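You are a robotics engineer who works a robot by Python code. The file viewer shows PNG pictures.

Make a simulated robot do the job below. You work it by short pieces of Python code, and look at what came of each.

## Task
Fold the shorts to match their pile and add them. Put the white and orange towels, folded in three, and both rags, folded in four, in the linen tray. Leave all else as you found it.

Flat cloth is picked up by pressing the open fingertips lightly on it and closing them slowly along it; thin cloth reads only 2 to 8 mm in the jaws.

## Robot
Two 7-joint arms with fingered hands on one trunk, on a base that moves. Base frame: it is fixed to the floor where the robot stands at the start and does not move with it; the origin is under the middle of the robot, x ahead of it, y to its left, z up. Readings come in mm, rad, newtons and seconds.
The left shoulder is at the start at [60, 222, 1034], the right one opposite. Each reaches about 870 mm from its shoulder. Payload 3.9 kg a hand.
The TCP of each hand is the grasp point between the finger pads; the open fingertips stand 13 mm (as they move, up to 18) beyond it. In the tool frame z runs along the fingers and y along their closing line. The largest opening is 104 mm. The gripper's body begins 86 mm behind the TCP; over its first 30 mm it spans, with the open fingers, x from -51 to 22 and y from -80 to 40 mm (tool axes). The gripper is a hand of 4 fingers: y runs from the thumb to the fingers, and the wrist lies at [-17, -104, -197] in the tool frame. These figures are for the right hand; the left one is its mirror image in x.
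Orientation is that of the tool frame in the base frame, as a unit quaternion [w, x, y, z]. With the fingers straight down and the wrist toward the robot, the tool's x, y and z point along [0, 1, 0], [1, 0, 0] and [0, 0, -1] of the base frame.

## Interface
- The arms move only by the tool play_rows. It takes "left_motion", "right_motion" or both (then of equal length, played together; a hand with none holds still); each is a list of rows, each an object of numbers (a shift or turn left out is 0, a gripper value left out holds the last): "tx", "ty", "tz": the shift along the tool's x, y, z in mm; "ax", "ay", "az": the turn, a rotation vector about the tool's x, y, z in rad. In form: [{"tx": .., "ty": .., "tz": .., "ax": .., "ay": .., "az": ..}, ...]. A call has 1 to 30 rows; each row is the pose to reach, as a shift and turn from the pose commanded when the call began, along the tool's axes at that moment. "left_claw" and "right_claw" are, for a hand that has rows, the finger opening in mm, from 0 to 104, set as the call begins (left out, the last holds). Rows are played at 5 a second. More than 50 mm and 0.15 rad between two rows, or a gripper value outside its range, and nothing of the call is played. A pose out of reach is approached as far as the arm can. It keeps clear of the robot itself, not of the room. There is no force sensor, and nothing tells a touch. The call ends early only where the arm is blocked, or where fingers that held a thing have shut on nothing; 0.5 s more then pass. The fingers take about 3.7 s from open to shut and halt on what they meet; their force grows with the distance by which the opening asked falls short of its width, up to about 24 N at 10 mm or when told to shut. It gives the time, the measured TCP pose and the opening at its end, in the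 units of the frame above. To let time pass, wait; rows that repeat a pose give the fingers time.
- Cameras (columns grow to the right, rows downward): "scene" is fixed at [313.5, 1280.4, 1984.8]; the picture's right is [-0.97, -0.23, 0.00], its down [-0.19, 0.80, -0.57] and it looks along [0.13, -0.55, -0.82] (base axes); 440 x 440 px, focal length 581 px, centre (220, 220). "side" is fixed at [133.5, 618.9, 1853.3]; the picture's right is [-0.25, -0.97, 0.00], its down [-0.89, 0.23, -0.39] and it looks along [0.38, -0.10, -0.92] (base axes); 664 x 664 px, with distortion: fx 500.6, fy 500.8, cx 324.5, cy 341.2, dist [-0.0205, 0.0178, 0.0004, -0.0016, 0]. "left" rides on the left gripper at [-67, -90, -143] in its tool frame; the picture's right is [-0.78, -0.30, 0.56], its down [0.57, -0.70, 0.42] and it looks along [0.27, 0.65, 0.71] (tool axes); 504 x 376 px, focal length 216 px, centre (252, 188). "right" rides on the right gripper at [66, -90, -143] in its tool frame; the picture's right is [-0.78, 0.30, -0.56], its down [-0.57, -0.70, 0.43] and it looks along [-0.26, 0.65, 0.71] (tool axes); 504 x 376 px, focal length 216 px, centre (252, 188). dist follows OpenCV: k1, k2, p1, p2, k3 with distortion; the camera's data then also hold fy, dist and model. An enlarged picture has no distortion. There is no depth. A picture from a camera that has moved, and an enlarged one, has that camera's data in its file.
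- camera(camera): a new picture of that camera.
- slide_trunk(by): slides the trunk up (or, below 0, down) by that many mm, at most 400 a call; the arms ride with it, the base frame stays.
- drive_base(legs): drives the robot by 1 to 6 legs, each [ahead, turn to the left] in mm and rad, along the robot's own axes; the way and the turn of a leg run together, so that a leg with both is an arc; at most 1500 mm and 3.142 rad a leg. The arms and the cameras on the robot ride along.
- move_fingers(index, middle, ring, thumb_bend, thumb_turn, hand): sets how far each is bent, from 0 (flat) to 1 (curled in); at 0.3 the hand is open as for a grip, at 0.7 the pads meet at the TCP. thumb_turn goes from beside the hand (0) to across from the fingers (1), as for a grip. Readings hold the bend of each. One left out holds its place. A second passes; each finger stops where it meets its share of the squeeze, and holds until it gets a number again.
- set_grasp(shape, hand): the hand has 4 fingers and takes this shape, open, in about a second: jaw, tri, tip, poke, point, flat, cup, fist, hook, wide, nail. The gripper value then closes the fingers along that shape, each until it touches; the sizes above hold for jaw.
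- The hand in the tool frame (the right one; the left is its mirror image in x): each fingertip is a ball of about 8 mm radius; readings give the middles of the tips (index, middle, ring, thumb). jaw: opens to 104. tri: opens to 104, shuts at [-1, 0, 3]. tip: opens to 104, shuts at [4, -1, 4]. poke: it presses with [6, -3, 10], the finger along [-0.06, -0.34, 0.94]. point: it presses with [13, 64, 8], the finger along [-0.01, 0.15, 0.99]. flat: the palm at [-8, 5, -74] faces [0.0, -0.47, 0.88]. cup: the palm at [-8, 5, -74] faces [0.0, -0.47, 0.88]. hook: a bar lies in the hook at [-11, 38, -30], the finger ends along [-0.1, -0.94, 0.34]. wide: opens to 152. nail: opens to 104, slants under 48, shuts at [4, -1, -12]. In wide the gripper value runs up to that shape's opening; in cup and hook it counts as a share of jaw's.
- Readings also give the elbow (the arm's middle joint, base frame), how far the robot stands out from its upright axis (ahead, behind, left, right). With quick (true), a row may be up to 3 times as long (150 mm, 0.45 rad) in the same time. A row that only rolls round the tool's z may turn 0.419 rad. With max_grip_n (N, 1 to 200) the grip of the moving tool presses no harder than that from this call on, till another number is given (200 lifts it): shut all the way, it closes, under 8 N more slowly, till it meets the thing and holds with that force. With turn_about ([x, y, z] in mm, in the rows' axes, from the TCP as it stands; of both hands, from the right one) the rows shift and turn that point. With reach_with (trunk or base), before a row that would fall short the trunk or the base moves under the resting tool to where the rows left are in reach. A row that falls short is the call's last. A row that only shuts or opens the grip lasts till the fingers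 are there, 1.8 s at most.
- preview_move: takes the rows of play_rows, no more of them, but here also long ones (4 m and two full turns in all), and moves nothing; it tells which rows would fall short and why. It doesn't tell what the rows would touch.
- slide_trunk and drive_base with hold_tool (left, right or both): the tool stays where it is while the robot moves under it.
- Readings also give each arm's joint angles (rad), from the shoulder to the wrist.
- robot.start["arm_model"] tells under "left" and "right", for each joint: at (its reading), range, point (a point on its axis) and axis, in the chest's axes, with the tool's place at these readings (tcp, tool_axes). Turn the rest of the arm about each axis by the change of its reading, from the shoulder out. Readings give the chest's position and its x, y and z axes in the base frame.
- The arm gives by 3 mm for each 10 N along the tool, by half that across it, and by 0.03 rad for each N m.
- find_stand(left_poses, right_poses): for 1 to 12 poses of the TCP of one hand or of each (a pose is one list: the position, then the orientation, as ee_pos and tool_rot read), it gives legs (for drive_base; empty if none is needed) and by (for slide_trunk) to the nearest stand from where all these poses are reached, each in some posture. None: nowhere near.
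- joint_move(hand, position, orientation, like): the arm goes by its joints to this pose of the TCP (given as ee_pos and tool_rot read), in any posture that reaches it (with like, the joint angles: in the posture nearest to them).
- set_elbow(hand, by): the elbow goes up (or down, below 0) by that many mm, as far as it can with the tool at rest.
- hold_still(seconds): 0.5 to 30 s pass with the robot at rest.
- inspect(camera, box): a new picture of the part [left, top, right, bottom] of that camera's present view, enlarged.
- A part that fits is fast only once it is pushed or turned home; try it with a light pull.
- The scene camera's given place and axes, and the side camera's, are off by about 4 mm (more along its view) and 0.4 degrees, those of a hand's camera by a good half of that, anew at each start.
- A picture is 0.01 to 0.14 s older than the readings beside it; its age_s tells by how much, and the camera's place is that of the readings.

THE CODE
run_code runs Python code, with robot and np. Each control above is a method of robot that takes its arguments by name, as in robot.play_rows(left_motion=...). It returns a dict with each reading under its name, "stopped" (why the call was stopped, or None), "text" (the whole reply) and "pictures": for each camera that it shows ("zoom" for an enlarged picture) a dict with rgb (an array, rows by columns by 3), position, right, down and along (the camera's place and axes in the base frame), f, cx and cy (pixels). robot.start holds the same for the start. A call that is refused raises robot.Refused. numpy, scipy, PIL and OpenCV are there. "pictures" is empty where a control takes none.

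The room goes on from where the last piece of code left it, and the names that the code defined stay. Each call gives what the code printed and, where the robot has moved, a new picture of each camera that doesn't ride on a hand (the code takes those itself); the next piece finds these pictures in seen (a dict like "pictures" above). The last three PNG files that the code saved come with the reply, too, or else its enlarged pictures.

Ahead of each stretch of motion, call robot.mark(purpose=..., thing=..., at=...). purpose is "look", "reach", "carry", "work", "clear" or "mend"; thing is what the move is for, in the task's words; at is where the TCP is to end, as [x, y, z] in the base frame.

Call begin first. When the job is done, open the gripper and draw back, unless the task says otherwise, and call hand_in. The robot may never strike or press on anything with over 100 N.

Request:
begin()

```text
The code runs in /workdir/runs/start0.
clock: 0.0
left_ee_pos: [332.5, 509.4, 962.1]
left_tool_rot: [-0.001, 0.705, 0.709, 0.001]
left_finger_gap: 103.7
left_shape: jaw
left_bend: [0.3, 0.3, 0.3, 0.3, 0.98]
left_fingertips: [[-12.1, 58.7, 2.9], [11.4, 59.6, 3.9], [35.0, 59.9, -0.5], [0.2, -59.9, 1.4]]
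left_joint angles: [-0.511, 1.005, 1.162, 2.304, 1.487, -1.679, 0.124]
left_elbow: [-29.0, 475.0, 922.0]
right_ee_pos: [505.4, 26.9, 966.8]
right_tool_rot: [0.004, 0.708, 0.706, -0.001]
right_finger_gap: 103.7
right_shape: jaw
right_bend: [0.3, 0.3, 0.3, 0.3, 0.98]
right_fingertips: [[12.5, 58.6, 2.8], [-11.1, 60.6, 4.6], [-34.5, 59.6, -0.7], [0.8, -60.3, 1.0]]
right_joint angles: [1.613, 0.819, -1.038, 1.805, -1.958, 1.644, -1.871]
right_elbow: [354.0, -323.9, 1113.1]
trunk travel left (down, up): [-484.0, 456.0]
robot x, y, heading: [-3.3, 1.0, -0.003]
stands out: [580.0, 240.0, 560.0, 390.0]
chest position: [0.3, 0.1, 1031.7]
chest axes: [[1.0, 0.0, -0.0001], [0.0, 1.0, -0.0002], [0.0001, 0.0002, 1.0]]
at 0 s; pictures: scene, side
```

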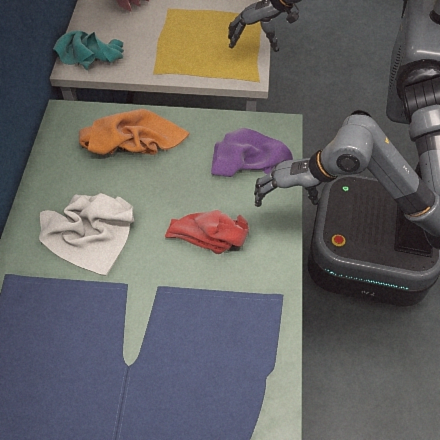

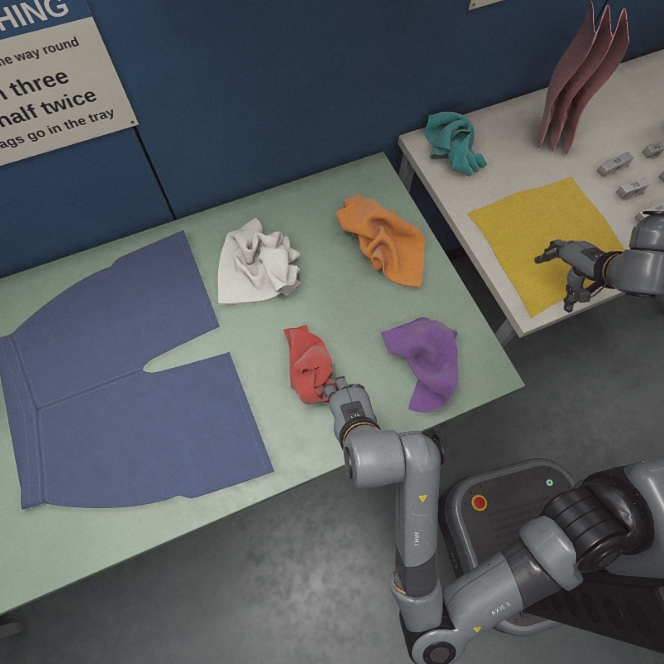

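```python
from PIL import Image
import json
def save(p,n,s=1):
    im=Image.fromarray(p['rgb'])
    if s!=1: im=im.resize((int(im.width*s),int(im.height*s)),Image.LANCZOS)
    im.save(n)
print(robot.start.keys())
for k,v in robot.start.items():
    if k not in('pictures','text'): print(k,v)
L=robot.camera(camera='left');R=robot.camera(camera='right')
save(L['pictures']['left'],'l.png',2);save(R['pictures']['right'],'r.png',2)
z=robot.inspect(camera='side',box=[0,0,200,200]); save(z['pictures']['zoom'],'z.png')
print({k:v for k,v in L['pictures']['left'].items() if k!='rgb'})
print({k:v for k,v in robot.start['pictures']['side'].items() if k!='rgb'})
```

```text
dict_keys(['stopped', 'text', 'clock', 'left_ee_pos', 'left_tool_rot', 'left_finger_gap', 'left_shape', 'left_bend', 'left_fingertips', 'left_joint angles', 'left_elbow', 'right_ee_pos', 'right_tool_rot', 'right_finger_gap', 'right_shape', 'right_bend', 'right_fingertips', 'right_joint angles', 'right_elbow', 'trunk travel left (down, up)', 'robot x, y, heading', 'stands out', 'chest position', 'chest axes', 'pictures', 'arm_model'])
stopped None
clock 0.0
left_ee_pos [332.5, 509.4, 962.1]
left_tool_rot [-0.001, 0.705, 0.709, 0.001]
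left_finger_gap 103.7
left_shape jaw
left_bend [0.3, 0.3, 0.3, 0.3, 0.98]
left_fingertips [[-12.1, 58.7, 2.9], [11.4, 59.6, 3.9], [35.0, 59.9, -0.5], [0.2, -59.9, 1.4]]
left_joint angles [-0.511, 1.005, 1.162, 2.304, 1.487, -1.679, 0.124]
left_elbow [-29.0, 475.0, 922.0]
right_ee_pos [505.4, 26.9, 966.8]
right_tool_rot [0.004, 0.708, 0.706, -0.001]
right_finger_gap 103.7
right_shape jaw
right_bend [0.3, 0.3, 0.3, 0.3, 0.98]
right_fingertips [[12.5, 58.6, 2.8], [-11.1, 60.6, 4.6], [-34.5, 59.6, -0.7], [0.8, -60.3, 1.0]]
right_joint angles [1.613, 0.819, -1.038, 1.805, -1.958, 1.644, -1.871]
right_elbow [354.0, -323.9, 1113.1]
trunk travel left (down, up) [-484.0, 456.0]
robot x, y, heading [-3.3, 1.0, -0.003]
stands out [580.0, 240.0, 560.0, 390.0]
chest position [0.3, 0.1, 1031.7]
chest axes [[1.0, 0.0, -0.0001], [0.0, 1.0, -0.0002], [0.0001, 0.0002, 1.0]]
arm_model {'left': {'at': [-0.51173, 1.00583, 1.16309, 2.30331, 1.4872, -1.6797, 0.12305], 'range': [[-1.15192, 2.96706], [-0.40143, 2.56563], [-2.56563, 2.56563], [0.03491, 2.51327], [-2.86234, 2.86234], [-2.00713, 2.00713], [-3.00197, 3.00197]], 'point': [[69.9, 153.4, 0.1], [59.8, 222.1, 2.6], [27.5, 292.9, -35.7], [-28.9, 475.1, -109.8], [54.4, 491.3, -35.1], [227.6, 524.4, 127.3], [260.7, 524.8, 83.4]], 'axis': [[0.0, -0.9553, -0.2957], [0.872, 0.1448, -0.4676], [0.3726, -0.8158, 0.4422], [0.6746, -0.0891, -0.7328], [-0.723, 0.1208, -0.6802], [-0.0923, -0.9927, -0.0782], [-0.6021, -0.0069, 0.7984]], 'slides': [False, False, False, False, False, False, False], 'tcp': [332.2, 509.1, -69.3], 'tool_axes': [[-0.0057, 1.0, 0.0043], [1.0, 0.0057, 0.0004], [0.0004, 0.0043, -1.0]]}, 'right': {'at': [1.61268, 0.81769, -1.03777, 1.80519, -1.95826, 1.6441, -1.87152], 'range': [[-1.15192, 2.96706], [-0.40143, 2.56563], [-2.56563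, 2.56563], [0.03491, 2.51327], [-2.86234, 2.86234], [-2.00713, 2.00713], [-3.00197, 3.00197]], 'point': [[69.9, -153.7, 0.1], [90.4, -216.9, 20.5], [165.7, -257.0, 36.2], [353.5, -324.6, 81.2], [402.4, -227.9, 113.6], [400.0, 11.2, 131.6], [433.3, 10.9, 87.8]], 'axis': [[0.0, -0.9554, 0.2954], [0.0419, -0.2951, -0.9545], [0.8682, -0.4621, 0.181], [-0.2874, -0.1708, 0.9425], [0.1918, 0.9538, 0.2314], [-0.7602, 0.2935, -0.5796], [0.605, -0.0053, -0.7962]], 'slides': [False, False, False, False, False, False, False], 'tcp': [505.3, 26.7, -64.7], 'tool_axes': [[0.0009, 1.0, -0.006], [1.0, -0.0009, 0.004], [0.004, -0.006, -1.0]]}}
{'position': array([ 242.9,  442.7, 1105.3]), 'right': array([-0.2896, -0.7755, -0.5611]), 'down': array([-0.7049,  0.5693, -0.423 ]), 'along': array([ 0.6475,  0.2731, -0.7115]), 'f': 216.0, 'cx': 252.0, 'cy': 188.0, 'age_s': 0.097}
{'position': array([ 133.5,  618.9, 1853.3]), 'right': array([-0.2507, -0.9681,  0.    ]), 'down': array([-0.8914,  0.2309, -0.3901]), 'along': array([ 0.3776, -0.0978, -0.9208]), 'f': 500.6, 'cx': 324.5, 'cy': 341.2, 'fy': 500.8, 'dist': array([-0.0205,  0.0178,  0.0004, -0.0016,  0.    ]), 'model': 'radial', 'age_s': 0.085}
at 0 s; pictures: l.png, r.png, z.png
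```

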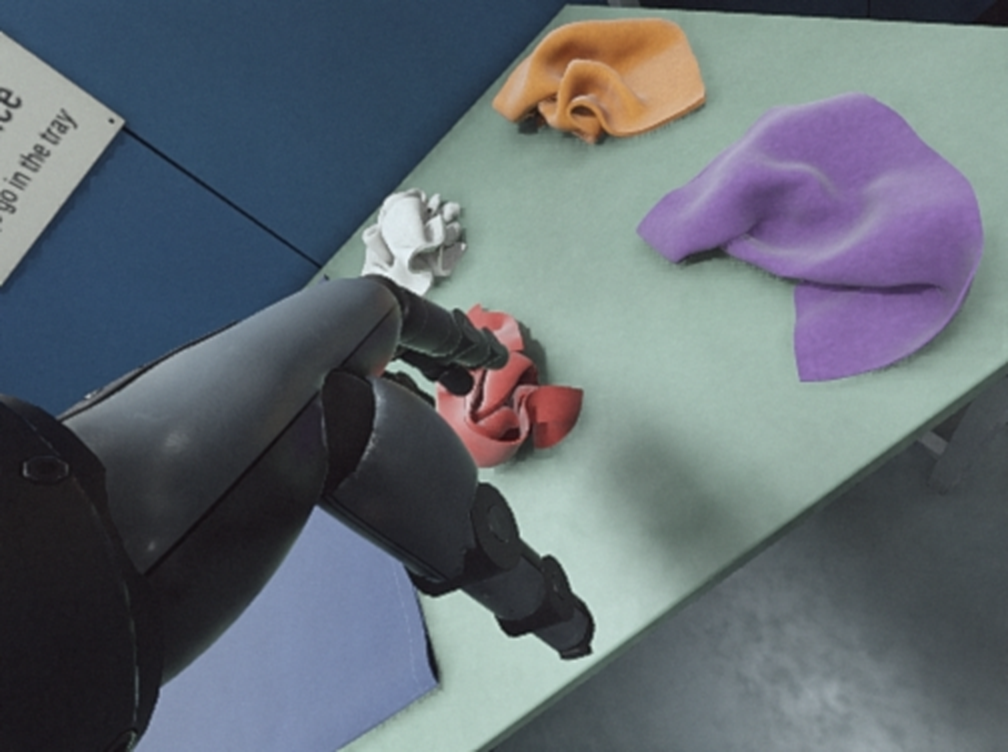

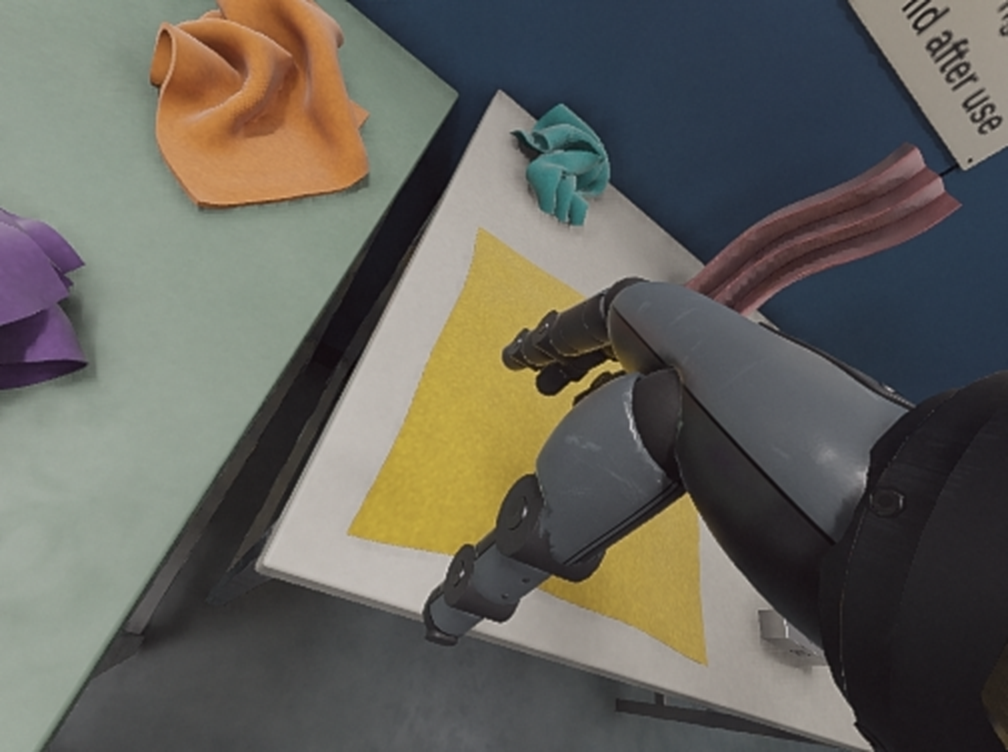

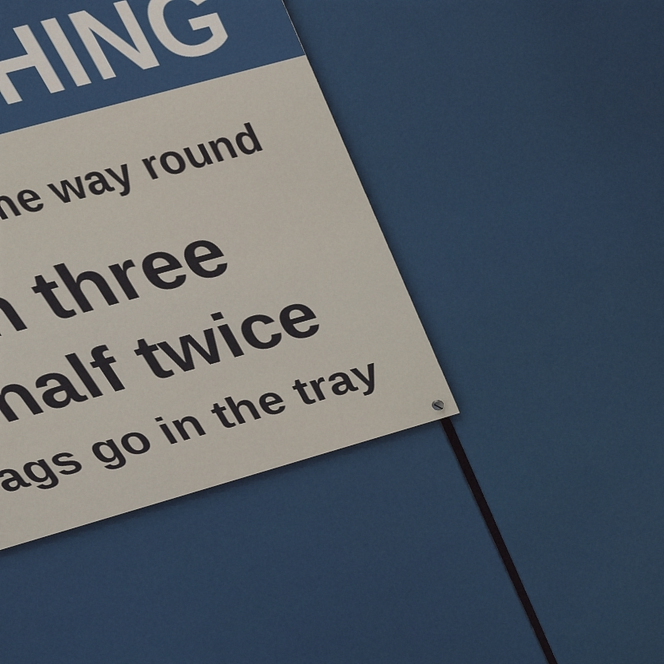

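```python
import cv2
from scipy.spatial.transform import Rotation as Rot
def ray(p,u,v):
    fy=p.get('fy',p['f'])
    if p.get('dist') is not None and np.any(p.get('dist')):
        K=np.array([[p['f'],0,p['cx']],[0,fy,p['cy']],[0,0,1.]])
        x,y=cv2.undistortPoints(np.array([[[u,v]]],float),K,np.array(p['dist'],float))[0,0]
    else: x,y=(u-p['cx'])/p['f'],(v-p['cy'])/fy
    d=x*np.array(p['right'])+y*np.array(p['down'])+np.array(p['along'])
    return np.array(p['position'],float),d/np.linalg.norm(d)
def onz(p,u,v,z):
    o,d=ray(p,u,v); return o+d*(z-o[2])/d[2]
def proj(p,X):
    X=np.atleast_2d(np.array(X,float))-np.array(p['position'])
    x=X@np.array(p['right']);y=X@np.array(p['down']);z=X@np.array(p['along'])
    x=x/z;y=y/z
    if p.get('dist') is not None:
        k1,k2,p1,p2,k3=p['dist'];r2=x*x+y*y;c=1+k1*r2+k2*r2*r2+k3*r2**3
        x,y=x*c+2*p1*x*y+p2*(r2+2*x*x), y*c+p1*(r2+2*y*y)+2*p2*x*y
    u=np.stack([p['f']*x+p['cx'],p.get('fy',p['f'])*y+p['cy']],1)
    u[z<=0]=-1e4
    return u
def tri(*obs):
    A=np.zeros((3,3));b=np.zeros(3);rs=[]
    for p,u,v in obs:
        o,d=ray(p,u,v);M=np.eye(3)-np.outer(d,d);A+=M;b+=M@o;rs.append((o,M))
    X=np.linalg.solve(A,b)
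    return X.round(1),[round(float(np.linalg.norm(M@(X-o))),1) for o,M in rs]
S0=robot.start['pictures']['scene'];D0=robot.start['pictures']['side'];L0=L['pictures']['left'];R0=R['pictures']['right']
print('table far corner',tri((S0,50,100),(D0,385,152),(L0,283,2),(R0,229,47.5)))
print('table near corner',tri((S0,303,114.5),(D0,525,385)))
print('shorts hem',tri((S0,283,294),(D0,274,471),(L0,220,342)))
print('shorts hem',tri((S0,157,286),(D0,230,352)))
print('shorts hem',tri((S0,127,284),(D0,219,326)))
print('shorts hem',tri((S0,5,274),(D0,184,231)))
print('yellow',tri((S0,156,73),(D0,468,213),(R0,239,113.5)))
print('yellow',tri((S0,259,81),(D0,531,317),(R0,174,267)))
z=robot.inspect(camera='side',box=[200,170,480,450]); save(z['pictures']['zoom'],'z1.png',1.5)
z=robot.inspect(camera='scene',box=[20,60,310,350]); save(z['pictures']['zoom'],'z2.png',2)
z=robot.inspect(camera='side',box=[400,0,664,264]); save(z['pictures']['zoom'],'z3.png',1.5)
```

```text
table far corner (array([1058.4,  211.3,  818. ]), [9.3, 5.3, 10.3, 4.7])
table near corner (array([348.2, 123.8, 846.3]), [5.6, 5.6])
shorts hem (array([305.2, 673.5, 838. ]), [10.1, 4.9, 8.2])
shorts hem (array([584.2, 715.5, 837.2]), [6.7, 6.7])
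shorts hem (array([649.9, 727.8, 841. ]), [6.4, 6.4])
shorts hem (array([923.8, 766.8, 840.8]), [7.1, 7.1])
yellow (array([778. ,  86.4, 867.3]), [8.4, 7.6, 3.8])
yellow (array([484.2,  52.3, 869.3]), [9.4, 9.0, 4.6])
at 0 s; pictures: z1.png, z2.png, z3.png
```

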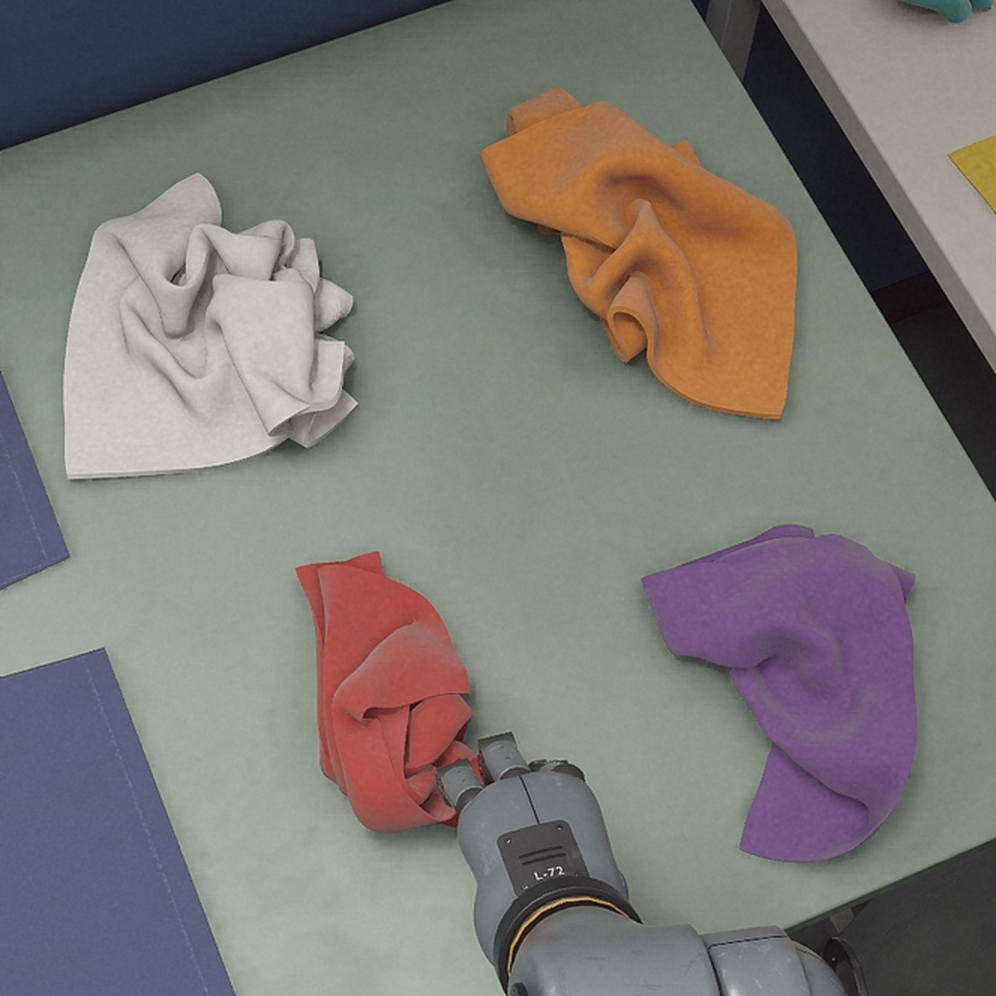

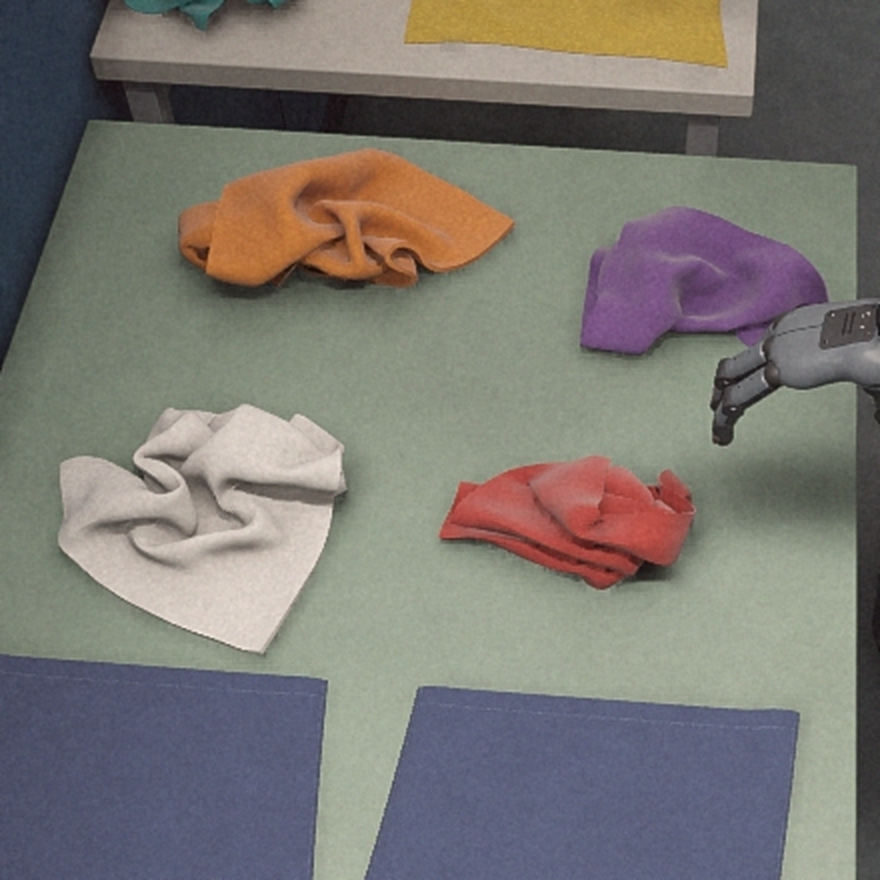

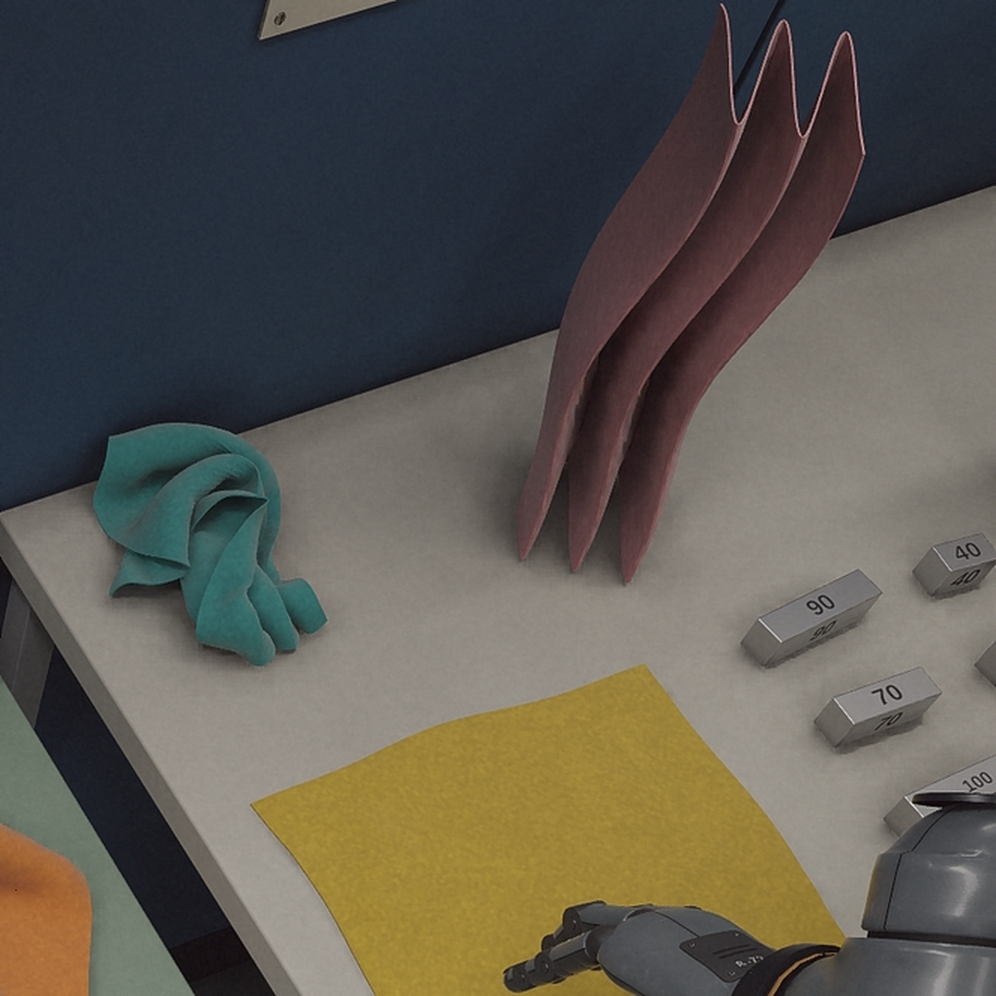

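```python
ZT=838.
for nm,p,pts in [('side',D0,[(525,385),(0,613),(385,152),(0,278)]),('scene',S0,[(303,114.5),(302,439),(50,100),(0,238)])]:
    print(nm,[onz(p,u,v,ZT).round(0)[:2] for u,v in pts])
print('estop',tri((S0,338.5,240),(D0,479.5,502)))
print('green led',tri((S0,345.5,188.5),(D0,549,482)))
for u,v in [(0,663),(0,620),(330,663),(663,663)]: print(onz(D0,u,v,0).round(0))
z=robot.inspect(camera='side',box=[380,380,664,664]); save(z['pictures']['zoom'],'z1.png',1.5)
z=robot.inspect(camera='scene',box=[220,0,440,330]); save(z['pictures']['zoom'],'z2.png',2)
z=robot.inspect(camera='side',box=[0,220,320,664]); save(z['pictures']['zoom'],'z3.png',1.5)
```

```text
side [array([344., 122.]), array([ 183., 1207.]), array([1034.,  221.]), array([ 895., 1204.])]
scene [array([354., 112.]), array([227., 965.]), array([1052.,  217.]), array([986., 675.])]
estop (array([157.7, 135.9, 302.2]), [6.3, 6.3])
green led (array([158.9, -85.4, 311.8]), [7.0, 7.0])
[  80. 1692.    0.]
[ 203. 1692.    0.]
[-184.  682.    0.]
[-450. -343.    0.]
at 0 s; pictures: z1.png, z2.png, z3.png
```

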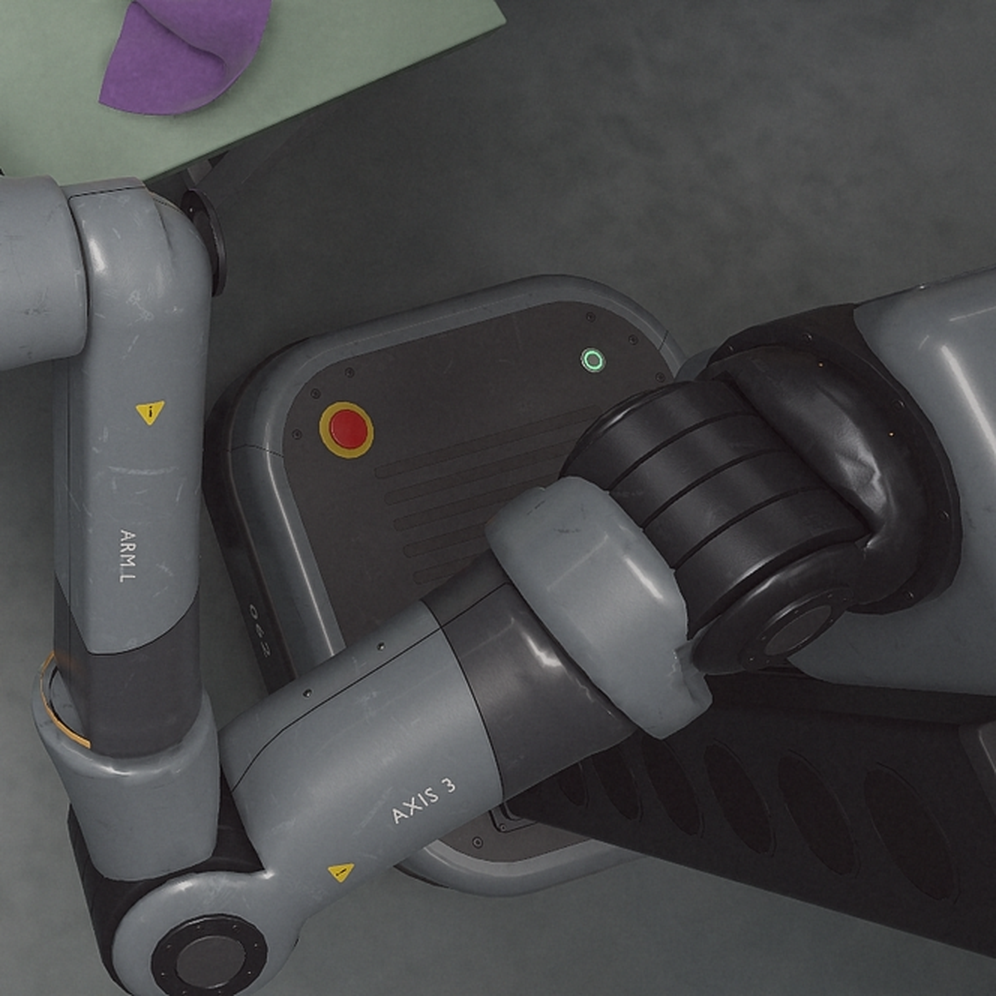

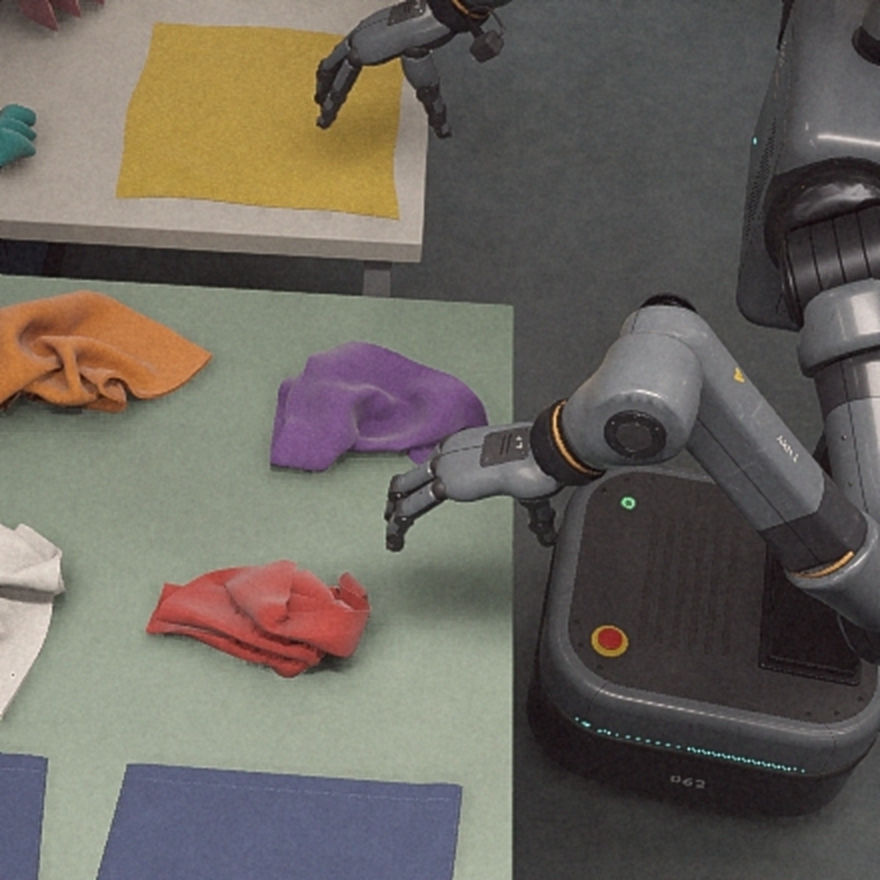

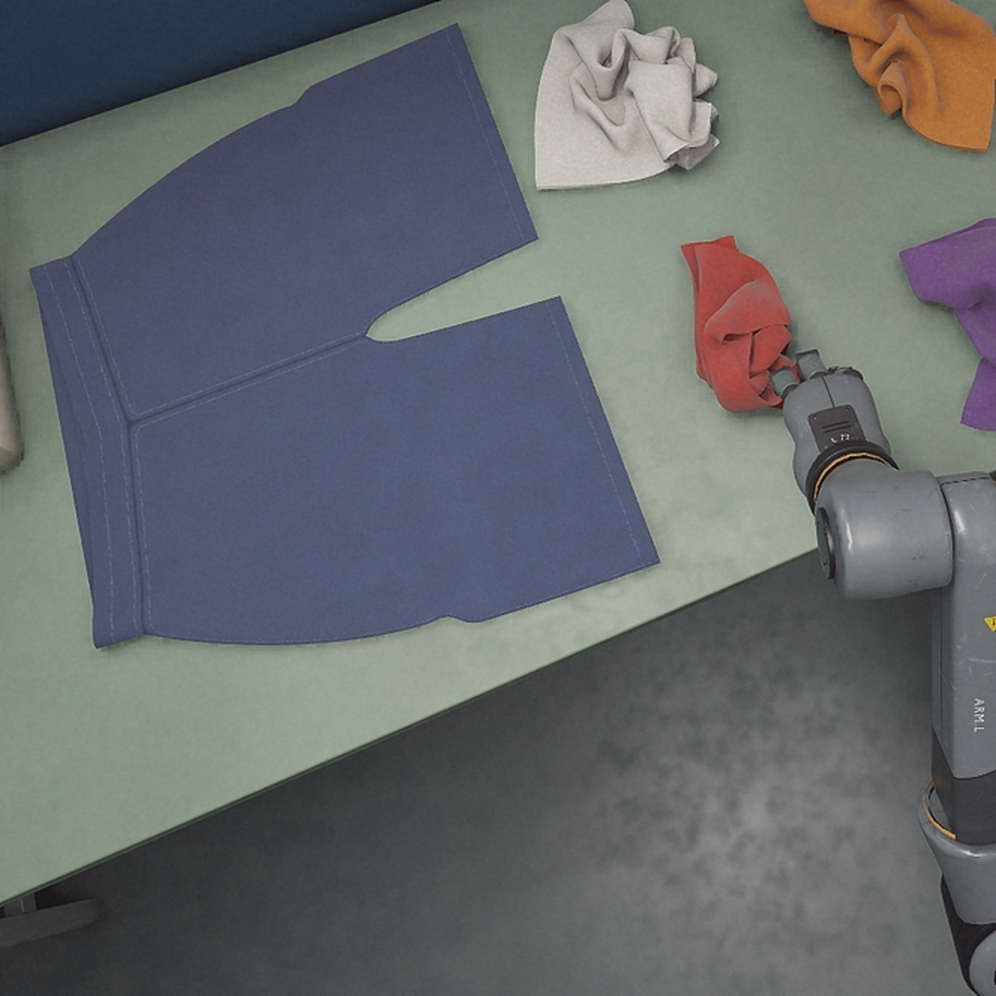

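```python
from scipy.spatial.transform import Slerp
TH=0.147;O=np.array([348.,118.,0.])
RT=Rot.from_euler('z',TH).as_matrix()
def W(t): return O+RT@np.array(t,float)       # table frame (U,V,z) -> base
def T(w): return RT.T@(np.array(w,float)-O)
RD=np.array([[0,1,0],[1,0,0],[0,0,-1.]]).T
def ori(yaw=0,pitch=0,roll=0,th=None):
    # yaw: about vertical from the table's U; pitch>0: fingers swing toward tool +y; roll about the heading
    th=TH if th is None else th
    return Rot.from_euler('z',th+yaw)*Rot.from_euler('y',-pitch)*Rot.from_euler('x',roll)*Rot.from_matrix(RD)
def q2R(q): return Rot.from_quat([q[1],q[2],q[3],q[0]])
def R2q(r): q=r.as_quat(); return [q[3],q[0],q[1],q[2]]
cmd={};last=dict(robot.start)
def sync(r,hands=('left','right')):
    global last
    last=r
    for h in hands: cmd[h]=(np.array(r[h+'_ee_pos'],float),q2R(r[h+'_tool_rot']))
sync(robot.start)
def status(r=None):
    r=r or last
    for h in('left','right'):
        print(h,'T',T(r[h+'_ee_pos']).round(1),'err',(np.array(r[h+'_ee_pos'])-cmd[h][0]).round(1),'rot err %.3f'%(q2R(r[h+'_tool_rot'])*cmd[h][1].inv()).magnitude(),'gap',r[h+'_finger_gap'],'elb',T(r[h+'_elbow']).round(0),'q',np.round(r[h+'_joint angles'],2))
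    b=r['robot x, y, heading'];print('base',T([b[0],b[1],0]).round(0)[:2],round(b[2]-TH,3),'chest z',r['chest position'][2],'t',r['clock'],'stopped',r['stopped'])
def sample(ways,step=40,astep=0.12,ease=True):
    # ways: {hand:[(pos,Rot),...]} equal lengths; even time along the polyline of both hands
    hs=list(ways);n=len(ways[hs[0]])
    P={h:[cmd[h]]+[(np.array(p,float),r) for p,r in ways[h]] for h in hs}
    d=[max(max(np.linalg.norm(P[h][i+1][0]-P[h][i][0])/step,(P[h][i+1][1]*P[h][i][1].inv()).magnitude()/astep) for h in hs)+1e-6 for i in range(n)]
    s=np.r_[0,np.cumsum(d)];tot=s[-1]
    if ease and tot>3:
        N=int(np.ceil(tot+1.2));w=np.ones(N);w[0]=.55;w[-1]=.35
        if N>4:w[-2]=.75
        while tot/w.sum()>1: w=np.insert(w,1,1.)
        ts=np.cumsum(w)/w.sum()*tot
    else:
        N=max(1,int(np.ceil(tot-1e-3)));ts=np.arange(1,N+1)/N*tot
    ts=np.minimum(ts,tot)
    out={}
    for h in hs:
        sl=Slerp(s,Rot.concatenate([r for p,r in P[h]]));pp=np.array([p for p,r in P[h]])
        out[h]=[(np.array([np.interp(t,s,pp[:,k]) for k in range(3)]),sl(t)) for t in ts]
    return out
def torows(h,poses):
    p0,r0=cmd[h];rows=[]
    for p,r in poses:
        t=r0.inv().apply(p-p0);a=(r0.inv()*r).as_rotvec()
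        rows.append(dict(tx=float(t[0]),ty=float(t[1]),tz=float(t[2]),ax=float(a[0]),ay=float(a[1]),az=float(a[2])))
    return rows
def play(poses,claw=None,**kw):
    global last
    n=len(next(iter(poses.values())))
    for i in range(0,n,30):
        a={h+'_motion':torows(h,poses[h][i:i+30]) for h in poses}
        if claw and i==0:
            for h in claw: a[h+'_claw']=claw[h]
        r=robot.play_rows(**a,**kw);last=r
        for h in poses: cmd[h]=poses[h][min(i+30,n)-1]
        bad=[h for h in poses if np.linalg.norm(np.array(r[h+'_ee_pos'])-cmd[h][0])>15]
        if r['stopped'] or bad:
            print('STOP',r['stopped'],bad,r['text'][:600]);sync(r,list(poses));return r
    return r
def go(left=None,right=None,claw=None,step=40,astep=0.12,ease=True,**kw):
    ways={h:w for h,w in(('left',left),('right',right)) if w is not None}
    return play(sample(ways,step,astep,ease),claw,**kw)
def prev(left=None,right=None):
    a={h+'_motion':torows(h,w) for h,w in(('left',left),('right',right)) if w is not None}
    r=robot.preview_move(**a);return r['text']
def pic(c): return robot.camera(camera=c)['pictures'][c]
robot.mark(purpose='look',thing='pile of shorts and linen tray',at=[400,-240,1250])
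r=robot.slide_trunk(by=150);sync(r);status()
a=dict(left=[([420,240,1250],ori(-0.2,0,th=0))],right=[([420,-240,1250],ori(0.2,0,th=0))])
print(prev(**a))
```

```text
left T [  42.  390. 1111.] err [0. 0. 0.] rot err 0.000 gap 103.7 elb [-321.  408. 1071.] q [-0.51  1.    1.17  2.3   1.49 -1.68  0.12]
right T [ 142.6 -112.9 1116. ] err [0. 0. 0.] rot err 0.000 gap 103.7 elb [ -59. -438. 1262.] q [ 1.61  0.82 -1.04  1.8  -1.96  1.64 -1.87]
base [-365.  -64.] -0.15 chest z 1180.5 t 2.5 stopped None
every row is in reach
left fingertips at the last pose, as now bent (base frame): [[475.0, 216.0, 1248.0], [481.0, 238.0, 1247.0], [486.0, 262.0, 1251.0], [361.0, 251.0, 1250.0]]
right fingertips at the last pose, as now bent (base frame): [[476.0, -217.0, 1248.0], [481.0, -239.0, 1247.0], [486.0, -263.0, 1251.0], [362.0, -253.0, 1250.0]]
at 2 s; pictures: scene, side
```

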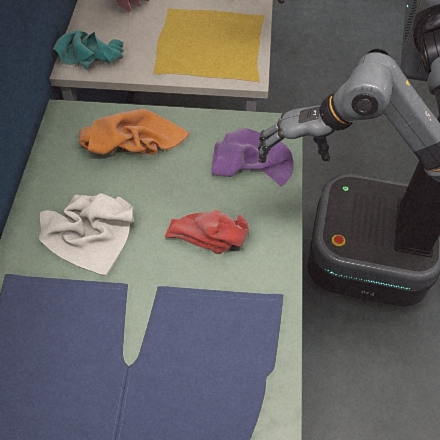

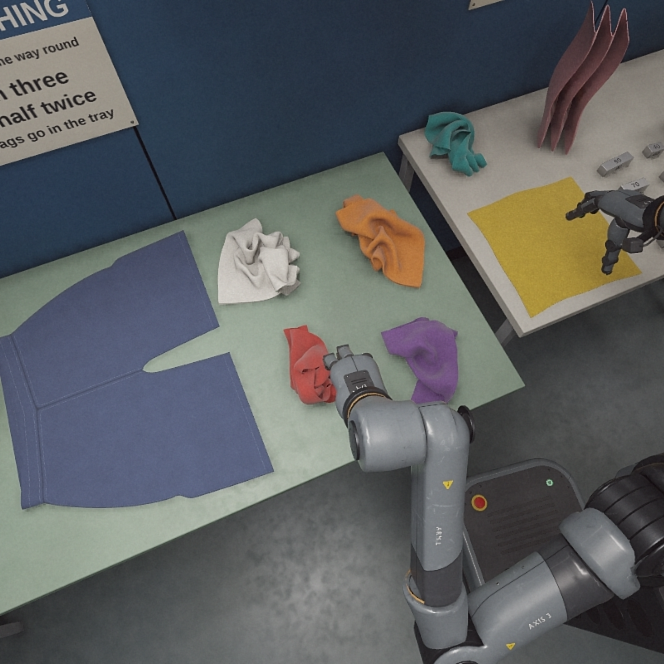

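```python
go(left=[([430,230,1200],ori(-0.2,0,th=0))],right=[([430,-230,1200],ori(0.2,0,th=0))])
r=robot.drive_base(legs=[[0,1.72]]);sync(r);status()
L1=pic('left');R1=pic('right');save(L1,'l.png',2);save(R1,'r.png',2)
```

```text
left T [-596.3  361.  1200.3] err [0. 0. 0.] rot err 0.000 gap 103.7 elb [-858.   17. 1281.] q [-0.18  1.85  0.86  2.39  1.81 -1.32  0.8 ]
right T [-136.6  368.  1200.4] err [0. 0. 0.] rot err 0.000 gap 103.7 elb [ 125.   26. 1305.] q [ 1.19  1.98 -0.65  2.12 -1.23  1.25 -2.71]
base [-362.  -64.] 1.585 chest z 1181.6 t 9.5 stopped None
at 9 s; pictures: scene, side, l.png, r.png
```

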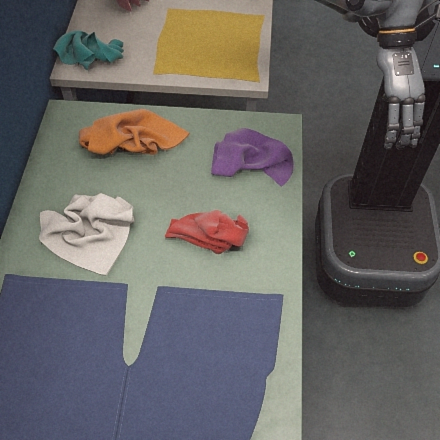

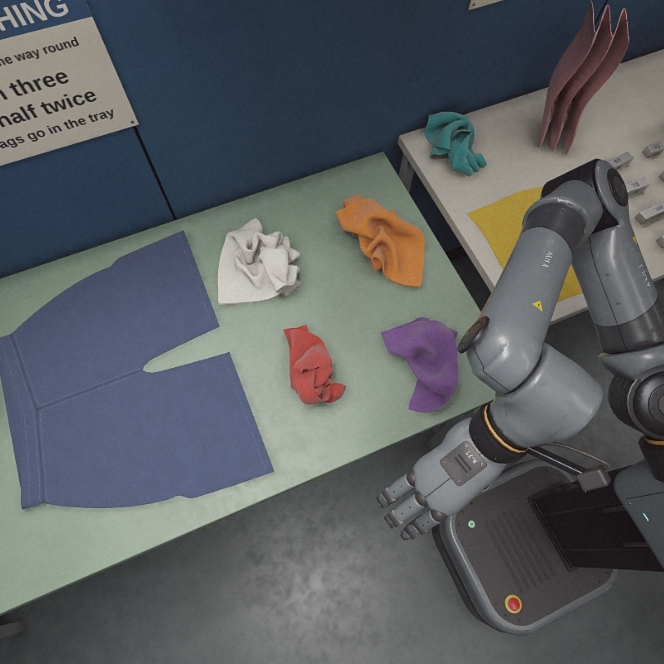

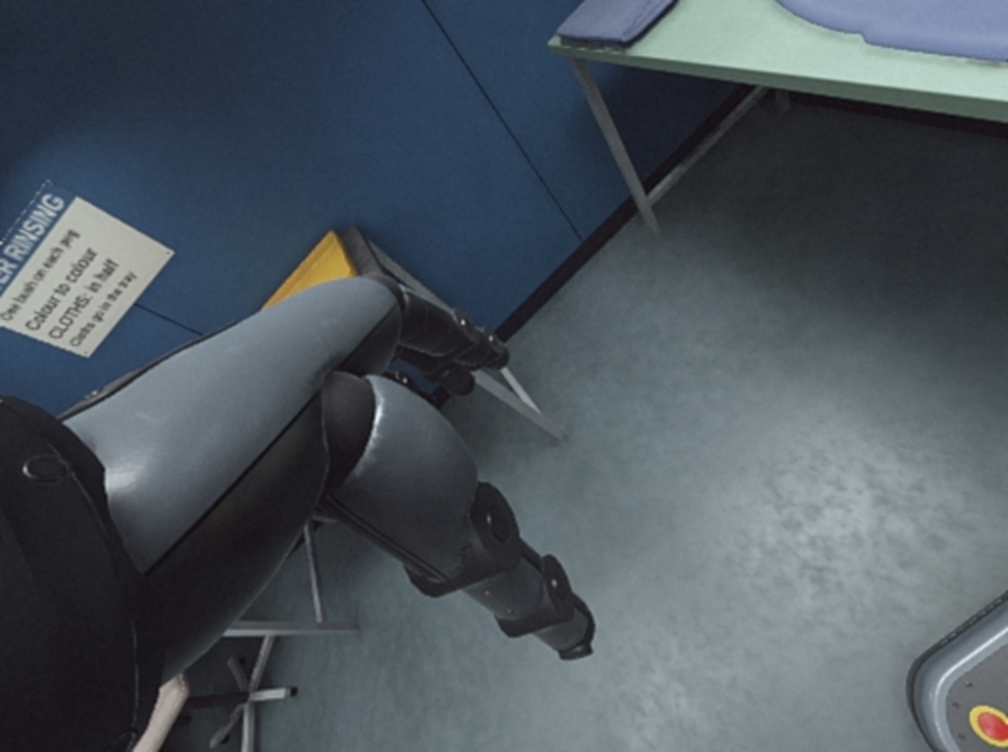

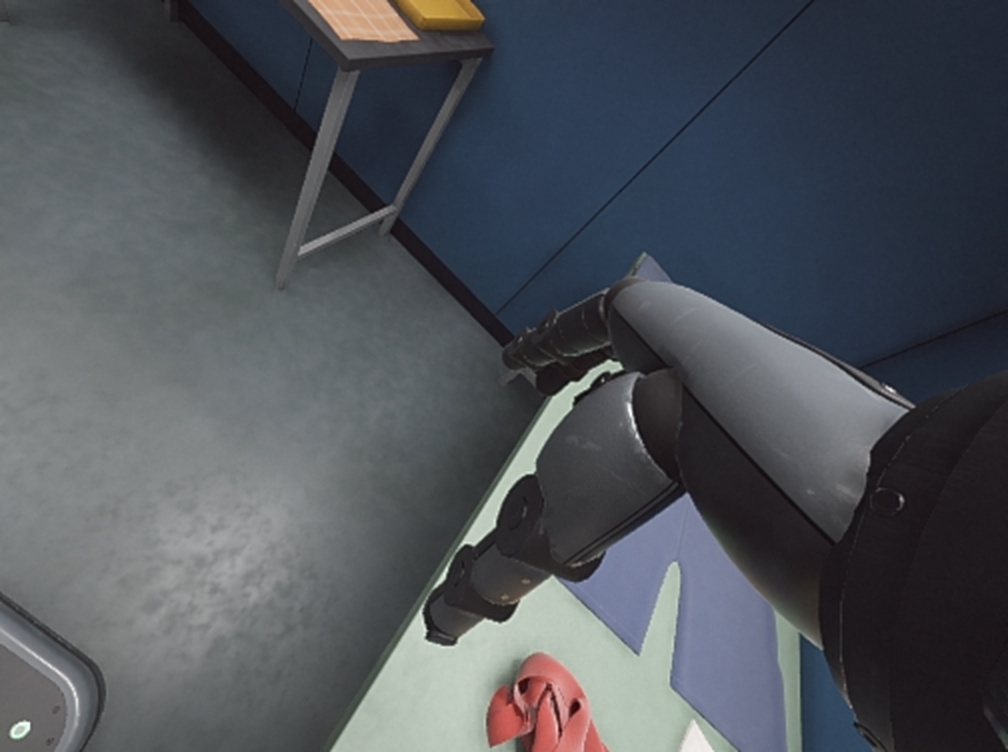

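```python
def Tz(p,u,v,z=ZT): return T(onz(p,u,v,z)).round(0)
print('green corner',Tz(L1,274,21),Tz(R1,322,126))
print('green leg foot',Tz(L1,329,118,0),Tz(R1,250,190,0))
print('other table leg',Tz(L1,281,220,0),Tz(R1,140,144,0),Tz(R1,192,118,0))
X,e=tri((L1,177,113),(R1,247,24));print('other table corner',T(X),e)
print('wall',Tz(L1,290,127,0),Tz(R1,230,157,0))
print('pile',[Tz(L1,u,v,ZT+10) for u,v in[(280,19),(312,22),(338,0)]])
z=robot.inspect(camera='left',box=[250,0,400,150]); save(z['pictures']['zoom'],'z1.png',1.5)
z=robot.inspect(camera='left',box=[0,226,150,376]); save(z['pictures']['zoom'],'z2.png',1.5)
print('shorts',[Tz(D0,u,v) for u,v in [(274,471),(230,352),(143,370),(219,326),(184,231),(0,338),(22,509),(41,503),(180,497)]])
```

```text
green corner [ -14. 1513.  838.] [  -6. 1501.  838.]
green leg foot [  35. 1512.    0.] [  43. 1535.    0.]
other table leg [-781. 1115.    0.] [-747. 1104.    0.] [-739. 1643.    0.]
other table corner [-755.7919406  1732.48668466  813.6       ] [1.7, 1.7]
wall [-200. 1766.    0.] [-281. 1643.    0.]
pile [array([ -10., 1450.,  848.]), array([ -10., 1190.,  848.]), array([ 104., 1157.,  848.])]
shorts [array([ 39., 561., 838.]), array([314., 559., 838.]), array([348., 745., 838.]), array([383., 562., 838.]), array([659., 560., 838.]), array([ 545., 1018.,  838.]), array([ 161., 1035.,  838.]), array([158., 999., 838.]), array([ 63., 747., 838.])]
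at 9 s; pictures: z1.png, z2.png
```

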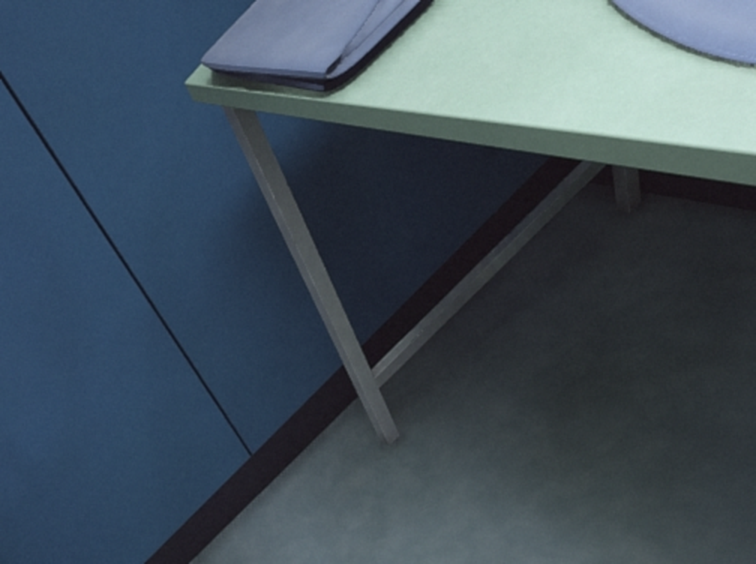

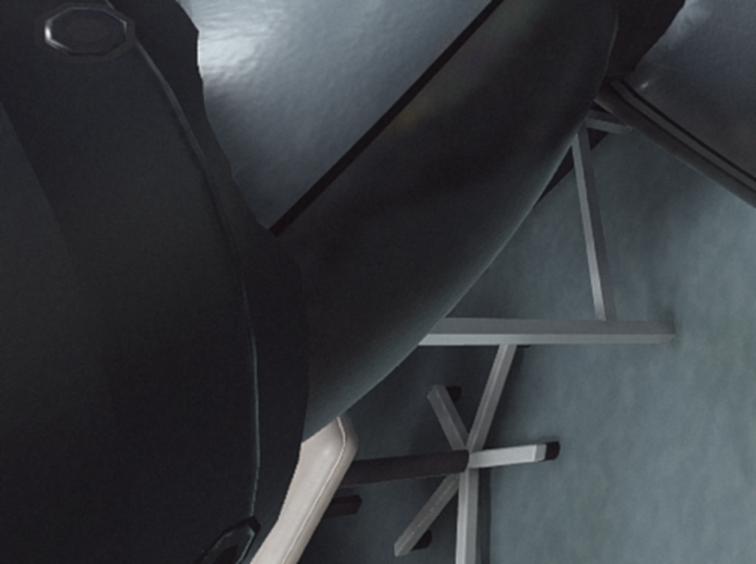

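```python
robot.mark(purpose='reach',thing='shorts',at=W([230,800,1200]).tolist())
r=robot.drive_base(legs=[[700,0],[126,-0.79]]);sync(r);status()
L2=pic('left');R2=pic('right');save(L2,'l.png',2);save(R2,'r.png',2)
```

```text
left T [-190.8 1219.5 1200.1] err [0. 0. 0.] rot err 0.000 gap 103.7 elb [-619. 1162. 1280.] q [-0.18  1.85  0.86  2.39  1.81 -1.32  0.8 ]
right T [ 139.   898.9 1200.5] err [0. 0. 0.] rot err 0.000 gap 103.7 elb [  81.  472. 1305.] q [ 1.19  1.98 -0.65  2.12 -1.23  1.25 -2.71]
base [-326.  755.] 0.796 chest z 1181.5 t 15.8 stopped None
at 16 s; pictures: scene, side, l.png, r.png
```

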